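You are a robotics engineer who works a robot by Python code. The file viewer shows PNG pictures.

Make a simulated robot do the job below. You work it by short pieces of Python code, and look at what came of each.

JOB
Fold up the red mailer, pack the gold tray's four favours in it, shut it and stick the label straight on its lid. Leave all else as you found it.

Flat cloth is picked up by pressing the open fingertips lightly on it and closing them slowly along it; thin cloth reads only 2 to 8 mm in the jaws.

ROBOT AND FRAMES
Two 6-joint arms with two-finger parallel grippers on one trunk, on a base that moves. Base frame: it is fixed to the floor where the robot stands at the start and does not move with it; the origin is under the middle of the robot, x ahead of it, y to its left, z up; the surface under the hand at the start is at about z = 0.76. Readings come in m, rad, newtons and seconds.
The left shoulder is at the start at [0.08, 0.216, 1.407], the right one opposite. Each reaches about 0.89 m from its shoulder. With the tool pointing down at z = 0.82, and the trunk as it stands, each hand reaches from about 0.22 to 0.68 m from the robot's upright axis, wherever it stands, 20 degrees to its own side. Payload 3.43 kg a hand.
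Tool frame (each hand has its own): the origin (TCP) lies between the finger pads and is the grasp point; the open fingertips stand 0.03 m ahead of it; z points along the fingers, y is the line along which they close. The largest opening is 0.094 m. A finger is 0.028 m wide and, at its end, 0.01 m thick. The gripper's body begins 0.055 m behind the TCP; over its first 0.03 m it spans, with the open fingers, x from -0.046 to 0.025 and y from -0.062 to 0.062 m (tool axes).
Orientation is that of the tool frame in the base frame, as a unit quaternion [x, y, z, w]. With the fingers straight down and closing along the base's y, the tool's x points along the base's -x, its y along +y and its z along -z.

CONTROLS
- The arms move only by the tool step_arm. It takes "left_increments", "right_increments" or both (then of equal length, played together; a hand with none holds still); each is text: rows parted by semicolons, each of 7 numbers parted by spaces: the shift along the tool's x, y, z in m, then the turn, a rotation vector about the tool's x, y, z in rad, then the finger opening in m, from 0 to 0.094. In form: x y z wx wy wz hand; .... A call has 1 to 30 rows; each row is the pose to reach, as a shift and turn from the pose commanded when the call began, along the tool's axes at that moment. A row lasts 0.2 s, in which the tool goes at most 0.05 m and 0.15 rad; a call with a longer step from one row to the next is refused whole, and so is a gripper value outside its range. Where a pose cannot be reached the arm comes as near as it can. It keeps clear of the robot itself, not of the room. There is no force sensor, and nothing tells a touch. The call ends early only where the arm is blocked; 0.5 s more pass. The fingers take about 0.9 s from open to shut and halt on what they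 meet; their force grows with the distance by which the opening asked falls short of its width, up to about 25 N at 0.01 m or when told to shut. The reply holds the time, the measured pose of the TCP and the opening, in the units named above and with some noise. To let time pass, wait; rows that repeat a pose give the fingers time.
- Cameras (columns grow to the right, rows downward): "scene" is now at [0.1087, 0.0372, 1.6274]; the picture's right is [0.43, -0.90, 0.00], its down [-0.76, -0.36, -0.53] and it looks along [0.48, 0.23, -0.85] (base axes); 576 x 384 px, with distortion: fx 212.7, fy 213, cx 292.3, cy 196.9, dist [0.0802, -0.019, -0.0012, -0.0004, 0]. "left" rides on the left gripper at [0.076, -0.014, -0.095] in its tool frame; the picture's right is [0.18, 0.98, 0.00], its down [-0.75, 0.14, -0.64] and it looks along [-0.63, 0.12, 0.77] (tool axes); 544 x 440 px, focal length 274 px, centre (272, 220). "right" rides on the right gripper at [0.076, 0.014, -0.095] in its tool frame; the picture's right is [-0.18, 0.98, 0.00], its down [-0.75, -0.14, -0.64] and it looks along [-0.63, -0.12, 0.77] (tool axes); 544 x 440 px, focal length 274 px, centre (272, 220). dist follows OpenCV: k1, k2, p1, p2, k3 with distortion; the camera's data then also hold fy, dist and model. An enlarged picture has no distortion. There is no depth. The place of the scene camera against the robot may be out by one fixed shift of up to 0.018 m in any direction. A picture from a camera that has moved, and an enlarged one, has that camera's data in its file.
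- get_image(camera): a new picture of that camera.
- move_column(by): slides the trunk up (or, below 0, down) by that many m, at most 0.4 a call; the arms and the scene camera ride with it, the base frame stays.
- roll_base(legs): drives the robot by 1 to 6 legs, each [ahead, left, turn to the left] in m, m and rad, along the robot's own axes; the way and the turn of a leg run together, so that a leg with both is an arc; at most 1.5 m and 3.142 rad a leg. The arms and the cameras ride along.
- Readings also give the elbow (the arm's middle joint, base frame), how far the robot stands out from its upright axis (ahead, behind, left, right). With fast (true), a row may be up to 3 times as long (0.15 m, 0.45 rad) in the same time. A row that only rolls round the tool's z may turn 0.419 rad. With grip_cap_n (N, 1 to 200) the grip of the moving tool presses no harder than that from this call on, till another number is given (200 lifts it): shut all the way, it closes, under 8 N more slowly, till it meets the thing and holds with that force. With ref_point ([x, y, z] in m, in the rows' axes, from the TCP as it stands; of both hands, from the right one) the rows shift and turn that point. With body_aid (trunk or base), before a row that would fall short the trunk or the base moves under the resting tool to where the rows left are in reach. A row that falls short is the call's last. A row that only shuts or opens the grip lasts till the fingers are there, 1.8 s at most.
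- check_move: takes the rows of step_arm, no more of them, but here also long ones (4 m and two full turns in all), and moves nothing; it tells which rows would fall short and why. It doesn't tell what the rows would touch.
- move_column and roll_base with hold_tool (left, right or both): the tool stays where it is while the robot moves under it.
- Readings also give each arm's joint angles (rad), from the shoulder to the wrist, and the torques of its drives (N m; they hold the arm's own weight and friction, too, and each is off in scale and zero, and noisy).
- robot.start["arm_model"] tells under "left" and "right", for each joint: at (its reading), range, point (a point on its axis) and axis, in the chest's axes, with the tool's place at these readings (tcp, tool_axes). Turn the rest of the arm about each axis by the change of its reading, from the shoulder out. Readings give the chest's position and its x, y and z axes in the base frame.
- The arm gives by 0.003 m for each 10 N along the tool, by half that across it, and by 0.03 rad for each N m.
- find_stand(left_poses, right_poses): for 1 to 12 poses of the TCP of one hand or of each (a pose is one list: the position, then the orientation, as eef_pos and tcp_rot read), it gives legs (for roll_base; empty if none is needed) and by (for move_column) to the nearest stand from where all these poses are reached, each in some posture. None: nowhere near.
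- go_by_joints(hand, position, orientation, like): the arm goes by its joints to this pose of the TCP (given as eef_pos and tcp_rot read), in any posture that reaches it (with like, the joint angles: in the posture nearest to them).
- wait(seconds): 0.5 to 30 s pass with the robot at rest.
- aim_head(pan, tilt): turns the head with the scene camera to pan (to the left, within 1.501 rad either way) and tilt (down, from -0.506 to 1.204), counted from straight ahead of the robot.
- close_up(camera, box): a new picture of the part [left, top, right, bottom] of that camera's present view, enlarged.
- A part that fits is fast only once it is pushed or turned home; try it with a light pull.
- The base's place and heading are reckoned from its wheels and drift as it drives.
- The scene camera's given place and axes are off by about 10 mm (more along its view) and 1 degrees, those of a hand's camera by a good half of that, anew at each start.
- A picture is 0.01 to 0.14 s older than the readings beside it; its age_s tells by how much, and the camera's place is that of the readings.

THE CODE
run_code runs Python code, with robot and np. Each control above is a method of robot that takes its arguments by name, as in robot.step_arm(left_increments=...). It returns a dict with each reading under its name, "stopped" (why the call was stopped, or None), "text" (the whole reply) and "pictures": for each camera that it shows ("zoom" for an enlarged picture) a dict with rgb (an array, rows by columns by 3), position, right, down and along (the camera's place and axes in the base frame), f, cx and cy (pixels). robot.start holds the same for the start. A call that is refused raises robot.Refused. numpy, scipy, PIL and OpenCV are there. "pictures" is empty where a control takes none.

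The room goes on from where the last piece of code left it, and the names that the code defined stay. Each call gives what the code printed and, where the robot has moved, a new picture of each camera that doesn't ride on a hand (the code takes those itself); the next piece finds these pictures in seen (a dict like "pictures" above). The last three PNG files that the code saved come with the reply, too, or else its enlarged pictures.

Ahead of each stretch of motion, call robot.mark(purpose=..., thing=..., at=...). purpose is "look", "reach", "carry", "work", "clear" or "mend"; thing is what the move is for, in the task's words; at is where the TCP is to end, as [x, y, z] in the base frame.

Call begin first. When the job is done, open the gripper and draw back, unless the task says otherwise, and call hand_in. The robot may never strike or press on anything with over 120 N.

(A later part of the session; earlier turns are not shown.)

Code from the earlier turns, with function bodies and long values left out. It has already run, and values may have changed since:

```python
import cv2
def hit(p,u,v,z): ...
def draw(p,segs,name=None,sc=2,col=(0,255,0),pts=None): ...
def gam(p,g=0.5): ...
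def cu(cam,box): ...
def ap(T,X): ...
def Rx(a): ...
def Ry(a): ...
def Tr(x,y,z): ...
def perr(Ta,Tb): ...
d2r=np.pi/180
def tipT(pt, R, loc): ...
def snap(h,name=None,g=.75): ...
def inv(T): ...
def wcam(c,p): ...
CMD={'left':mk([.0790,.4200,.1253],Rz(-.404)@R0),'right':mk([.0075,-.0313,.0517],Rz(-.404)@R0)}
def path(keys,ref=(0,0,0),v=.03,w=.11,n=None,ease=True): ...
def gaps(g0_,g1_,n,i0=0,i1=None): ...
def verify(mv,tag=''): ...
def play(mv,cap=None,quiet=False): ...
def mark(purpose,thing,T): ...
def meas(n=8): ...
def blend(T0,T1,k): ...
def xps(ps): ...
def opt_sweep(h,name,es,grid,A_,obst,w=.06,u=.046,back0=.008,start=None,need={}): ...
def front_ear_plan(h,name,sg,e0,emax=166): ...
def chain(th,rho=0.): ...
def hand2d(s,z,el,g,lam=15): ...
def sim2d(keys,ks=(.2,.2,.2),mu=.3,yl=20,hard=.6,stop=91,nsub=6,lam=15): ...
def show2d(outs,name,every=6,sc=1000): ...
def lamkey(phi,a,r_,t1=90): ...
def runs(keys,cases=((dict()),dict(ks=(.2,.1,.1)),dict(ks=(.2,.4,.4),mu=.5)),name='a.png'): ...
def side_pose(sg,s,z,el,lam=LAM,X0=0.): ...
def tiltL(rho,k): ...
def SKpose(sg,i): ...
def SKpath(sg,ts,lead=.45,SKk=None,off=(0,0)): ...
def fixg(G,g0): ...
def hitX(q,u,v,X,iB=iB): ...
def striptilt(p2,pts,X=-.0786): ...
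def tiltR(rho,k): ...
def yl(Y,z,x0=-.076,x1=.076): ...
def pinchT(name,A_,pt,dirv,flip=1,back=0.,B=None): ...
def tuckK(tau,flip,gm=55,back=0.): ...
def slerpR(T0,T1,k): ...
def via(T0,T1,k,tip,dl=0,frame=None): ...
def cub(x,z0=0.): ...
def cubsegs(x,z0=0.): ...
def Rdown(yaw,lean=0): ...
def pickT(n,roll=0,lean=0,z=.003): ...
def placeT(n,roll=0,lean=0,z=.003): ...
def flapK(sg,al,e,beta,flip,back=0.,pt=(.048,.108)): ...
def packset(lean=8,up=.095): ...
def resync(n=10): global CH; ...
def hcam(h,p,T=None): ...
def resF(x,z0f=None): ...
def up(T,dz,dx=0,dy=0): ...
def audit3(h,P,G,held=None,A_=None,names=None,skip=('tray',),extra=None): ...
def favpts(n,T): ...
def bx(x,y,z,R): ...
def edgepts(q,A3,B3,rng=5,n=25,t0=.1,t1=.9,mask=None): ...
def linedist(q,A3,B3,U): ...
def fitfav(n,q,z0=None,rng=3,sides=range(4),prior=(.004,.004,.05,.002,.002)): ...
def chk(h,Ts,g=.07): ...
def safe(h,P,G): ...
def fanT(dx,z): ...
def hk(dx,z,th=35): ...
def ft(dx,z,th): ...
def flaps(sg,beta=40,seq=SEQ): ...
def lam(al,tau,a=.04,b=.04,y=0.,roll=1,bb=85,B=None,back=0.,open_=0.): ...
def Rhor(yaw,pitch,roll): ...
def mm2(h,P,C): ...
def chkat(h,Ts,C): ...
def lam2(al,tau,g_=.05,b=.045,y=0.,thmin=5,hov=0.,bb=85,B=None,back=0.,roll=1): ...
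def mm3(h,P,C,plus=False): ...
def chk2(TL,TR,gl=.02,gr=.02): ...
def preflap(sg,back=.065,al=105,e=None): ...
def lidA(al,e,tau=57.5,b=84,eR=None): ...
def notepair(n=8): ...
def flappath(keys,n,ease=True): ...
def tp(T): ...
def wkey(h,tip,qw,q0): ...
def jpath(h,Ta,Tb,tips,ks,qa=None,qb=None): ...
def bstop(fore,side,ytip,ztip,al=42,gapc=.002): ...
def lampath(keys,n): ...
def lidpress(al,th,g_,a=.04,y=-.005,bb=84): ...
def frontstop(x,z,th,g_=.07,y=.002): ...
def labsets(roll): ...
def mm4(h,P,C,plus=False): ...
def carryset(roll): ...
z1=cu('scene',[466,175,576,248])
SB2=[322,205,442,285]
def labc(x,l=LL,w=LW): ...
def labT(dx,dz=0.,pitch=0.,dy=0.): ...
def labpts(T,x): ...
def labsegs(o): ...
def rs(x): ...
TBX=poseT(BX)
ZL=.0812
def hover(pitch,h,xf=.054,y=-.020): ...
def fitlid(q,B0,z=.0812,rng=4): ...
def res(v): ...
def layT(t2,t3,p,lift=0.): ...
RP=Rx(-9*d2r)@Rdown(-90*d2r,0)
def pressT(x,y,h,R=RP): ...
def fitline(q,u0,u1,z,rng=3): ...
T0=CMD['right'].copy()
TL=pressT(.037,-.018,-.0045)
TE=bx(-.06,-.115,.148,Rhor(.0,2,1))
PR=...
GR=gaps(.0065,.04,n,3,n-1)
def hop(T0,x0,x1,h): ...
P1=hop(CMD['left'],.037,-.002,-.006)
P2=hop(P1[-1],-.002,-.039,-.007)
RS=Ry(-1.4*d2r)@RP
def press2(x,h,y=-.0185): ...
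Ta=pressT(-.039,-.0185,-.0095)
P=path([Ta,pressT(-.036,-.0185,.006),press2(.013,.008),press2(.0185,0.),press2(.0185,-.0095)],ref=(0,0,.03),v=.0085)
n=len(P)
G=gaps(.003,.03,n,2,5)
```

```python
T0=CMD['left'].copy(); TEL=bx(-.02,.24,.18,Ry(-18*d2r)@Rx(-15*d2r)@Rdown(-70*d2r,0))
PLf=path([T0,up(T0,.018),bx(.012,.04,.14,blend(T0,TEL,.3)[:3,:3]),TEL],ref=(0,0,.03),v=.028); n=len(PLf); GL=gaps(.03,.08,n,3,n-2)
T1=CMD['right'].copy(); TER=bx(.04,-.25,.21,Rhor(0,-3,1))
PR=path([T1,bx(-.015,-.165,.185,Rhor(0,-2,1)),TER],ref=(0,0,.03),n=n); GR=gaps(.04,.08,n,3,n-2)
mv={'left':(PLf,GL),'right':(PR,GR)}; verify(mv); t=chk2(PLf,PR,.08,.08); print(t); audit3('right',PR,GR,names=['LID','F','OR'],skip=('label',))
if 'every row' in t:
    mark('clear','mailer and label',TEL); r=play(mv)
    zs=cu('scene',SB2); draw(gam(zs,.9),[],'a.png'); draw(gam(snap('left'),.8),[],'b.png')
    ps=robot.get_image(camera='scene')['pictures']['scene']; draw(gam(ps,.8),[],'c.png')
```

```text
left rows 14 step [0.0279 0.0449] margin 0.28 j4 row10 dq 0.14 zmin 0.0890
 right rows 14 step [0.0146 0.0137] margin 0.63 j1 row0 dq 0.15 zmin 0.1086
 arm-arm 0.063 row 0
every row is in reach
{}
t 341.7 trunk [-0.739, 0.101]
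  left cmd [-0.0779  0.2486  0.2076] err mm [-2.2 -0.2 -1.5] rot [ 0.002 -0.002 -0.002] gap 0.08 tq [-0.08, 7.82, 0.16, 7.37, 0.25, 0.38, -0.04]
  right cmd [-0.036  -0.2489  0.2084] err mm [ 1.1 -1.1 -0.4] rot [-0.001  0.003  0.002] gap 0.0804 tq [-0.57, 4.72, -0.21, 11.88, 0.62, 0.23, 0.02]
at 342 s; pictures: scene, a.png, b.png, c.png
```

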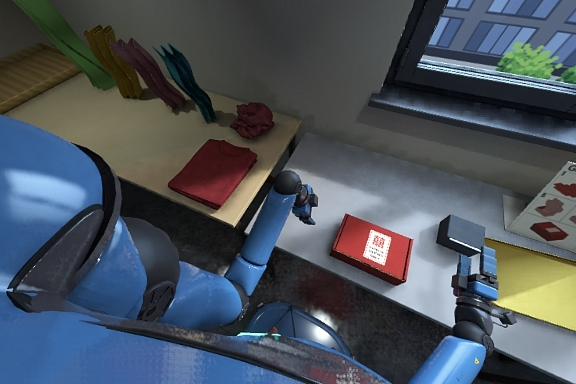

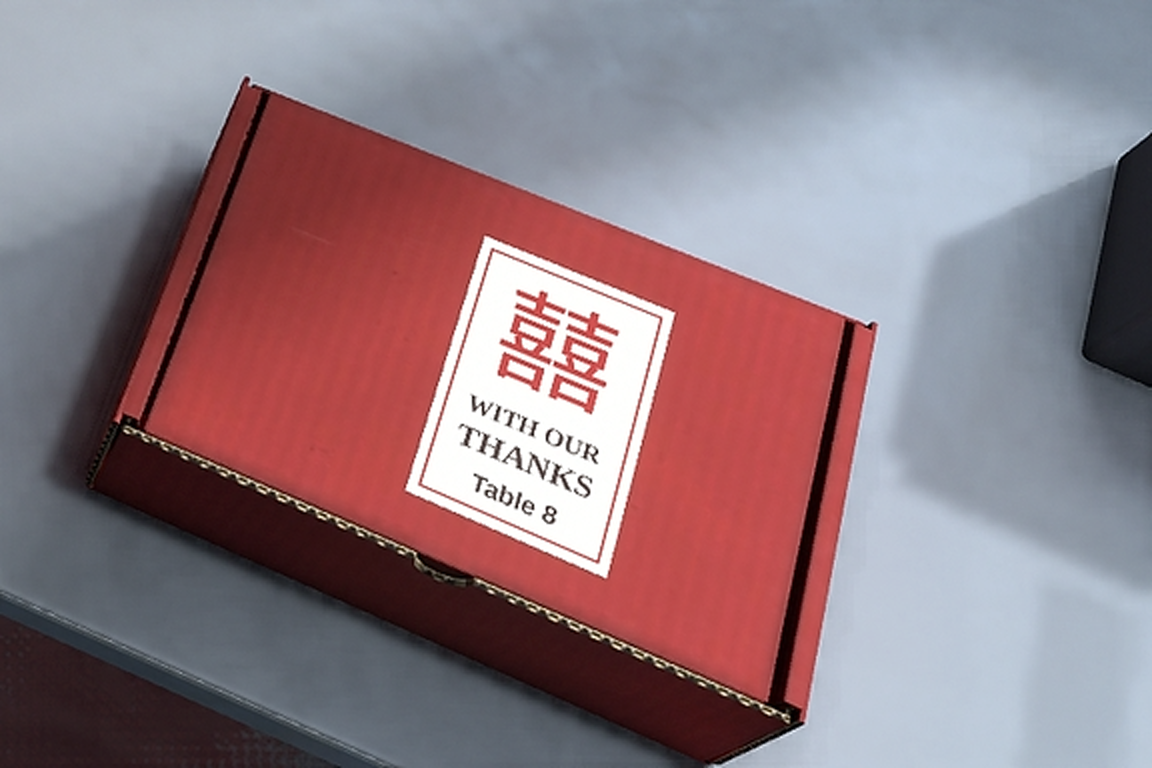

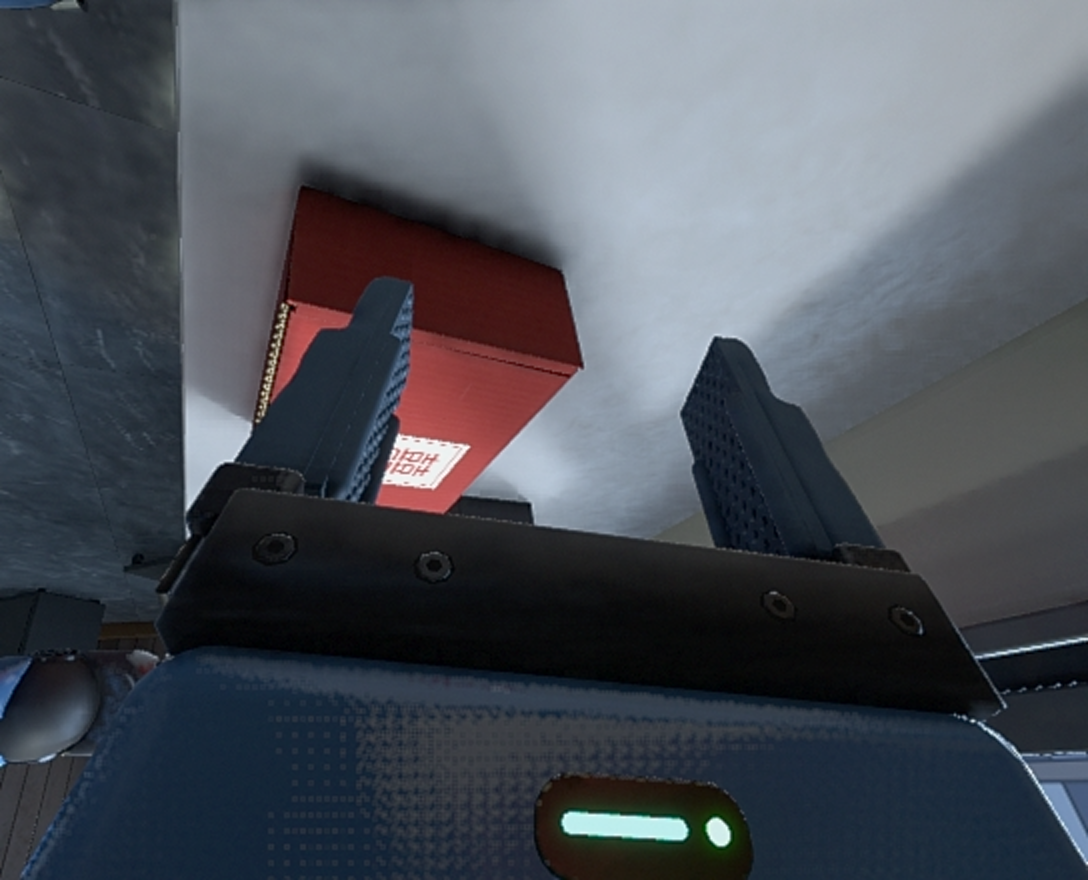

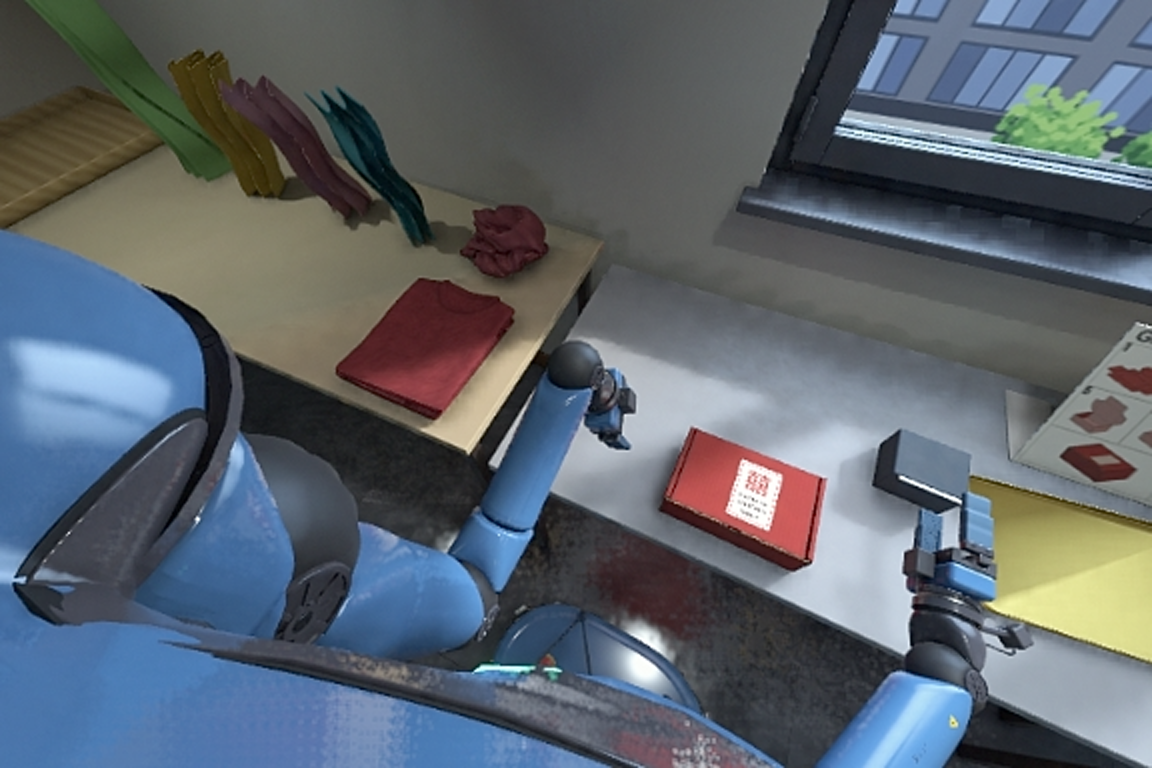

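```python
def measure():
    z=cu('scene',SB2); q=wcam('scene',z); zf=lambda x:.0812+min(0,(x-.028))*.027
    def H(u,v):
        p=hit(q,u,v,.08); return hit(q,u,v,zf(p[0]))
    out={}
    for nm,u0,u1 in[('lab far',(484,236),(675,312)),('lab near',(405,491),(607,577)),('lab left',(405,491),(484,236)),('lab right',(607,577),(675,312)),('lid back',(275,95),(843,320)),('lid right',(768,695),(845,325)),('lid left',(150,415),(268,97))]:
        a=H(*np.array(u0)/2); b=H(*np.array(u1)/2); U=edgepts(q,a,b,1.8,40,.05,.95); X=np.array([H(u,v) for u,v in U])[:,:2]; m=X.mean(0); d=np.linalg.svd(X-m)[2][0]
        out[nm]=(m.round(4).tolist(),round(float((np.degrees(np.arctan2(d[1],d[0]))+45)%90-45),2))
    return z,out
z0,m0=measure(); r=robot.wait(seconds=4); z1,m1=measure()
for k in m0: print(k,m0[k],m1[k])
draw(gam(z1,.9),[],'a.png'); print(r['text'][:400])
```

```text
Traceback (most recent call last):
  File "code225", line 10, in <module>
    z0,m0=measure(); r=robot.wait(seconds=4); z1,m1=measure()
                                                    ~~~~~~~^^
  File "code225", line 7, in measure
    a=H(*np.array(u0)/2); b=H(*np.array(u1)/2); U=edgepts(q,a,b,1.8,40,.05,.95); X=np.array([H(u,v) for u,v in U])[:,:2]; m=X.mean(0); d=np.linalg.svd(X-m)[2][0]
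                                                                                   ~~~~~~~~~~~~~~~~~~~~~~~~~~~~~~~^^^^^^
IndexError: too many indices for array: array is 1-dimensional, but 2 were indexed
at 346 s; pictures: scene, 1748_zoom.png, 1750_zoom.png
```

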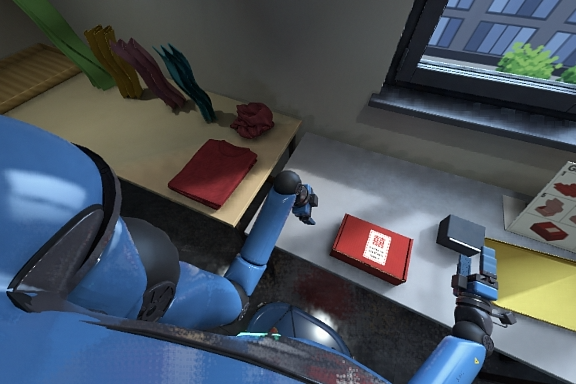

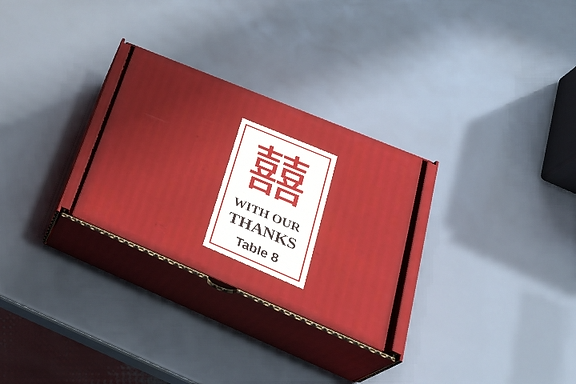

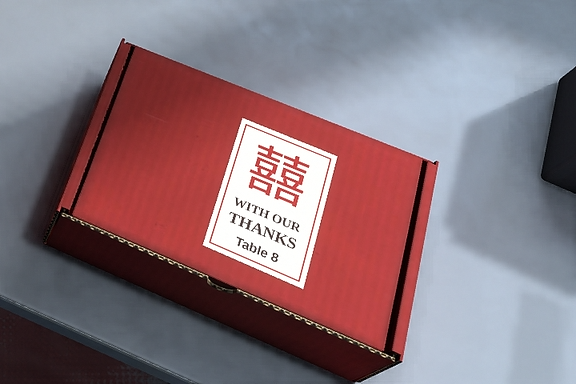

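```python
z=cu('scene',SB2); q=wcam('scene',z); zf=lambda x:.0812+min(0,(x-.028))*.027
def H(u,v):
    p=hit(q,u,v,.08); return hit(q,u,v,zf(p[0]))
for nm,u0,u1 in[('lab far',(484,236),(675,312)),('lab near',(405,491),(607,577)),('lab left',(405,491),(484,236)),('lab right',(607,577),(675,312)),('lid back',(275,95),(843,320)),('lid right',(768,695),(845,325)),('lid left',(150,415),(268,97))]:
    a=H(*np.array(u0)/2); b=H(*np.array(u1)/2); U=edgepts(q,a,b,2.5,40,.05,.95)
    if len(U)<8: print(nm,m0[nm],'few',len(U)); continue
    X=np.array([H(u,v) for u,v in U])[:,:2]; m=X.mean(0); d=np.linalg.svd(X-m)[2][0]
    print(nm,m0[nm],m.round(4),round(float((np.degrees(np.arctan2(d[1],d[0]))+45)%90-45),2),len(U))
g0=cv2.cvtColor(z0['rgb'],cv2.COLOR_RGB2GRAY).astype(np.float32); g1=cv2.cvtColor(z['rgb'],cv2.COLOR_RGB2GRAY).astype(np.float32)
print('label shift px',cv2.phaseCorrelate(g0[110:300,190:350],g1[110:300,190:350])[0],'corner',cv2.phaseCorrelate(g0[300:384,340:430],g1[300:384,340:430])[0])
```

```text
lab far ([0.0011, -0.0163], 0.25) [ 0.0012 -0.0164] 0.23 40
lab near ([-0.1132, -0.0169], 0.29) [-0.1131 -0.0169] 0.29 40
lab left ([-0.0564, 0.0214], 0.22) [-0.0564  0.0213] 0.22 40
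lab right ([-0.0554, -0.0548], 0.2) [-0.0554 -0.0549] 0.21 40
lid back ([0.0266, 0.1008], 0.0) [0.0272 0.0408] 0.59 25
lid right ([-0.0519, -0.1165], 0.55) [-0.0519 -0.1165] 0.54 40
lid left ([-0.0521, 0.1189], 0.55) [-0.0521  0.1188] 0.56 40
label shift px (3.411540976117067e-05, -0.0030839233035493407) corner (-0.05452413709250692, 0.004179077083094285)
at 346 s; pictures: 1752_zoom.png
```

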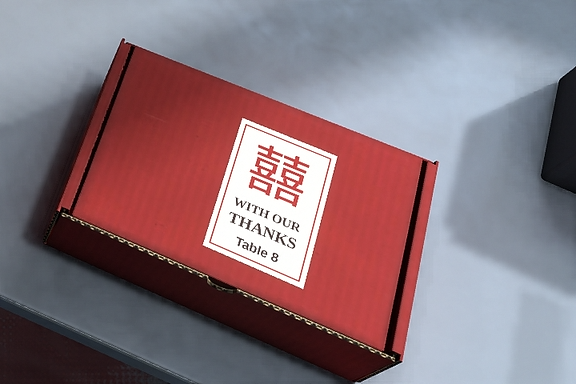

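Request:
hand_in()

```text
Handed in.
```

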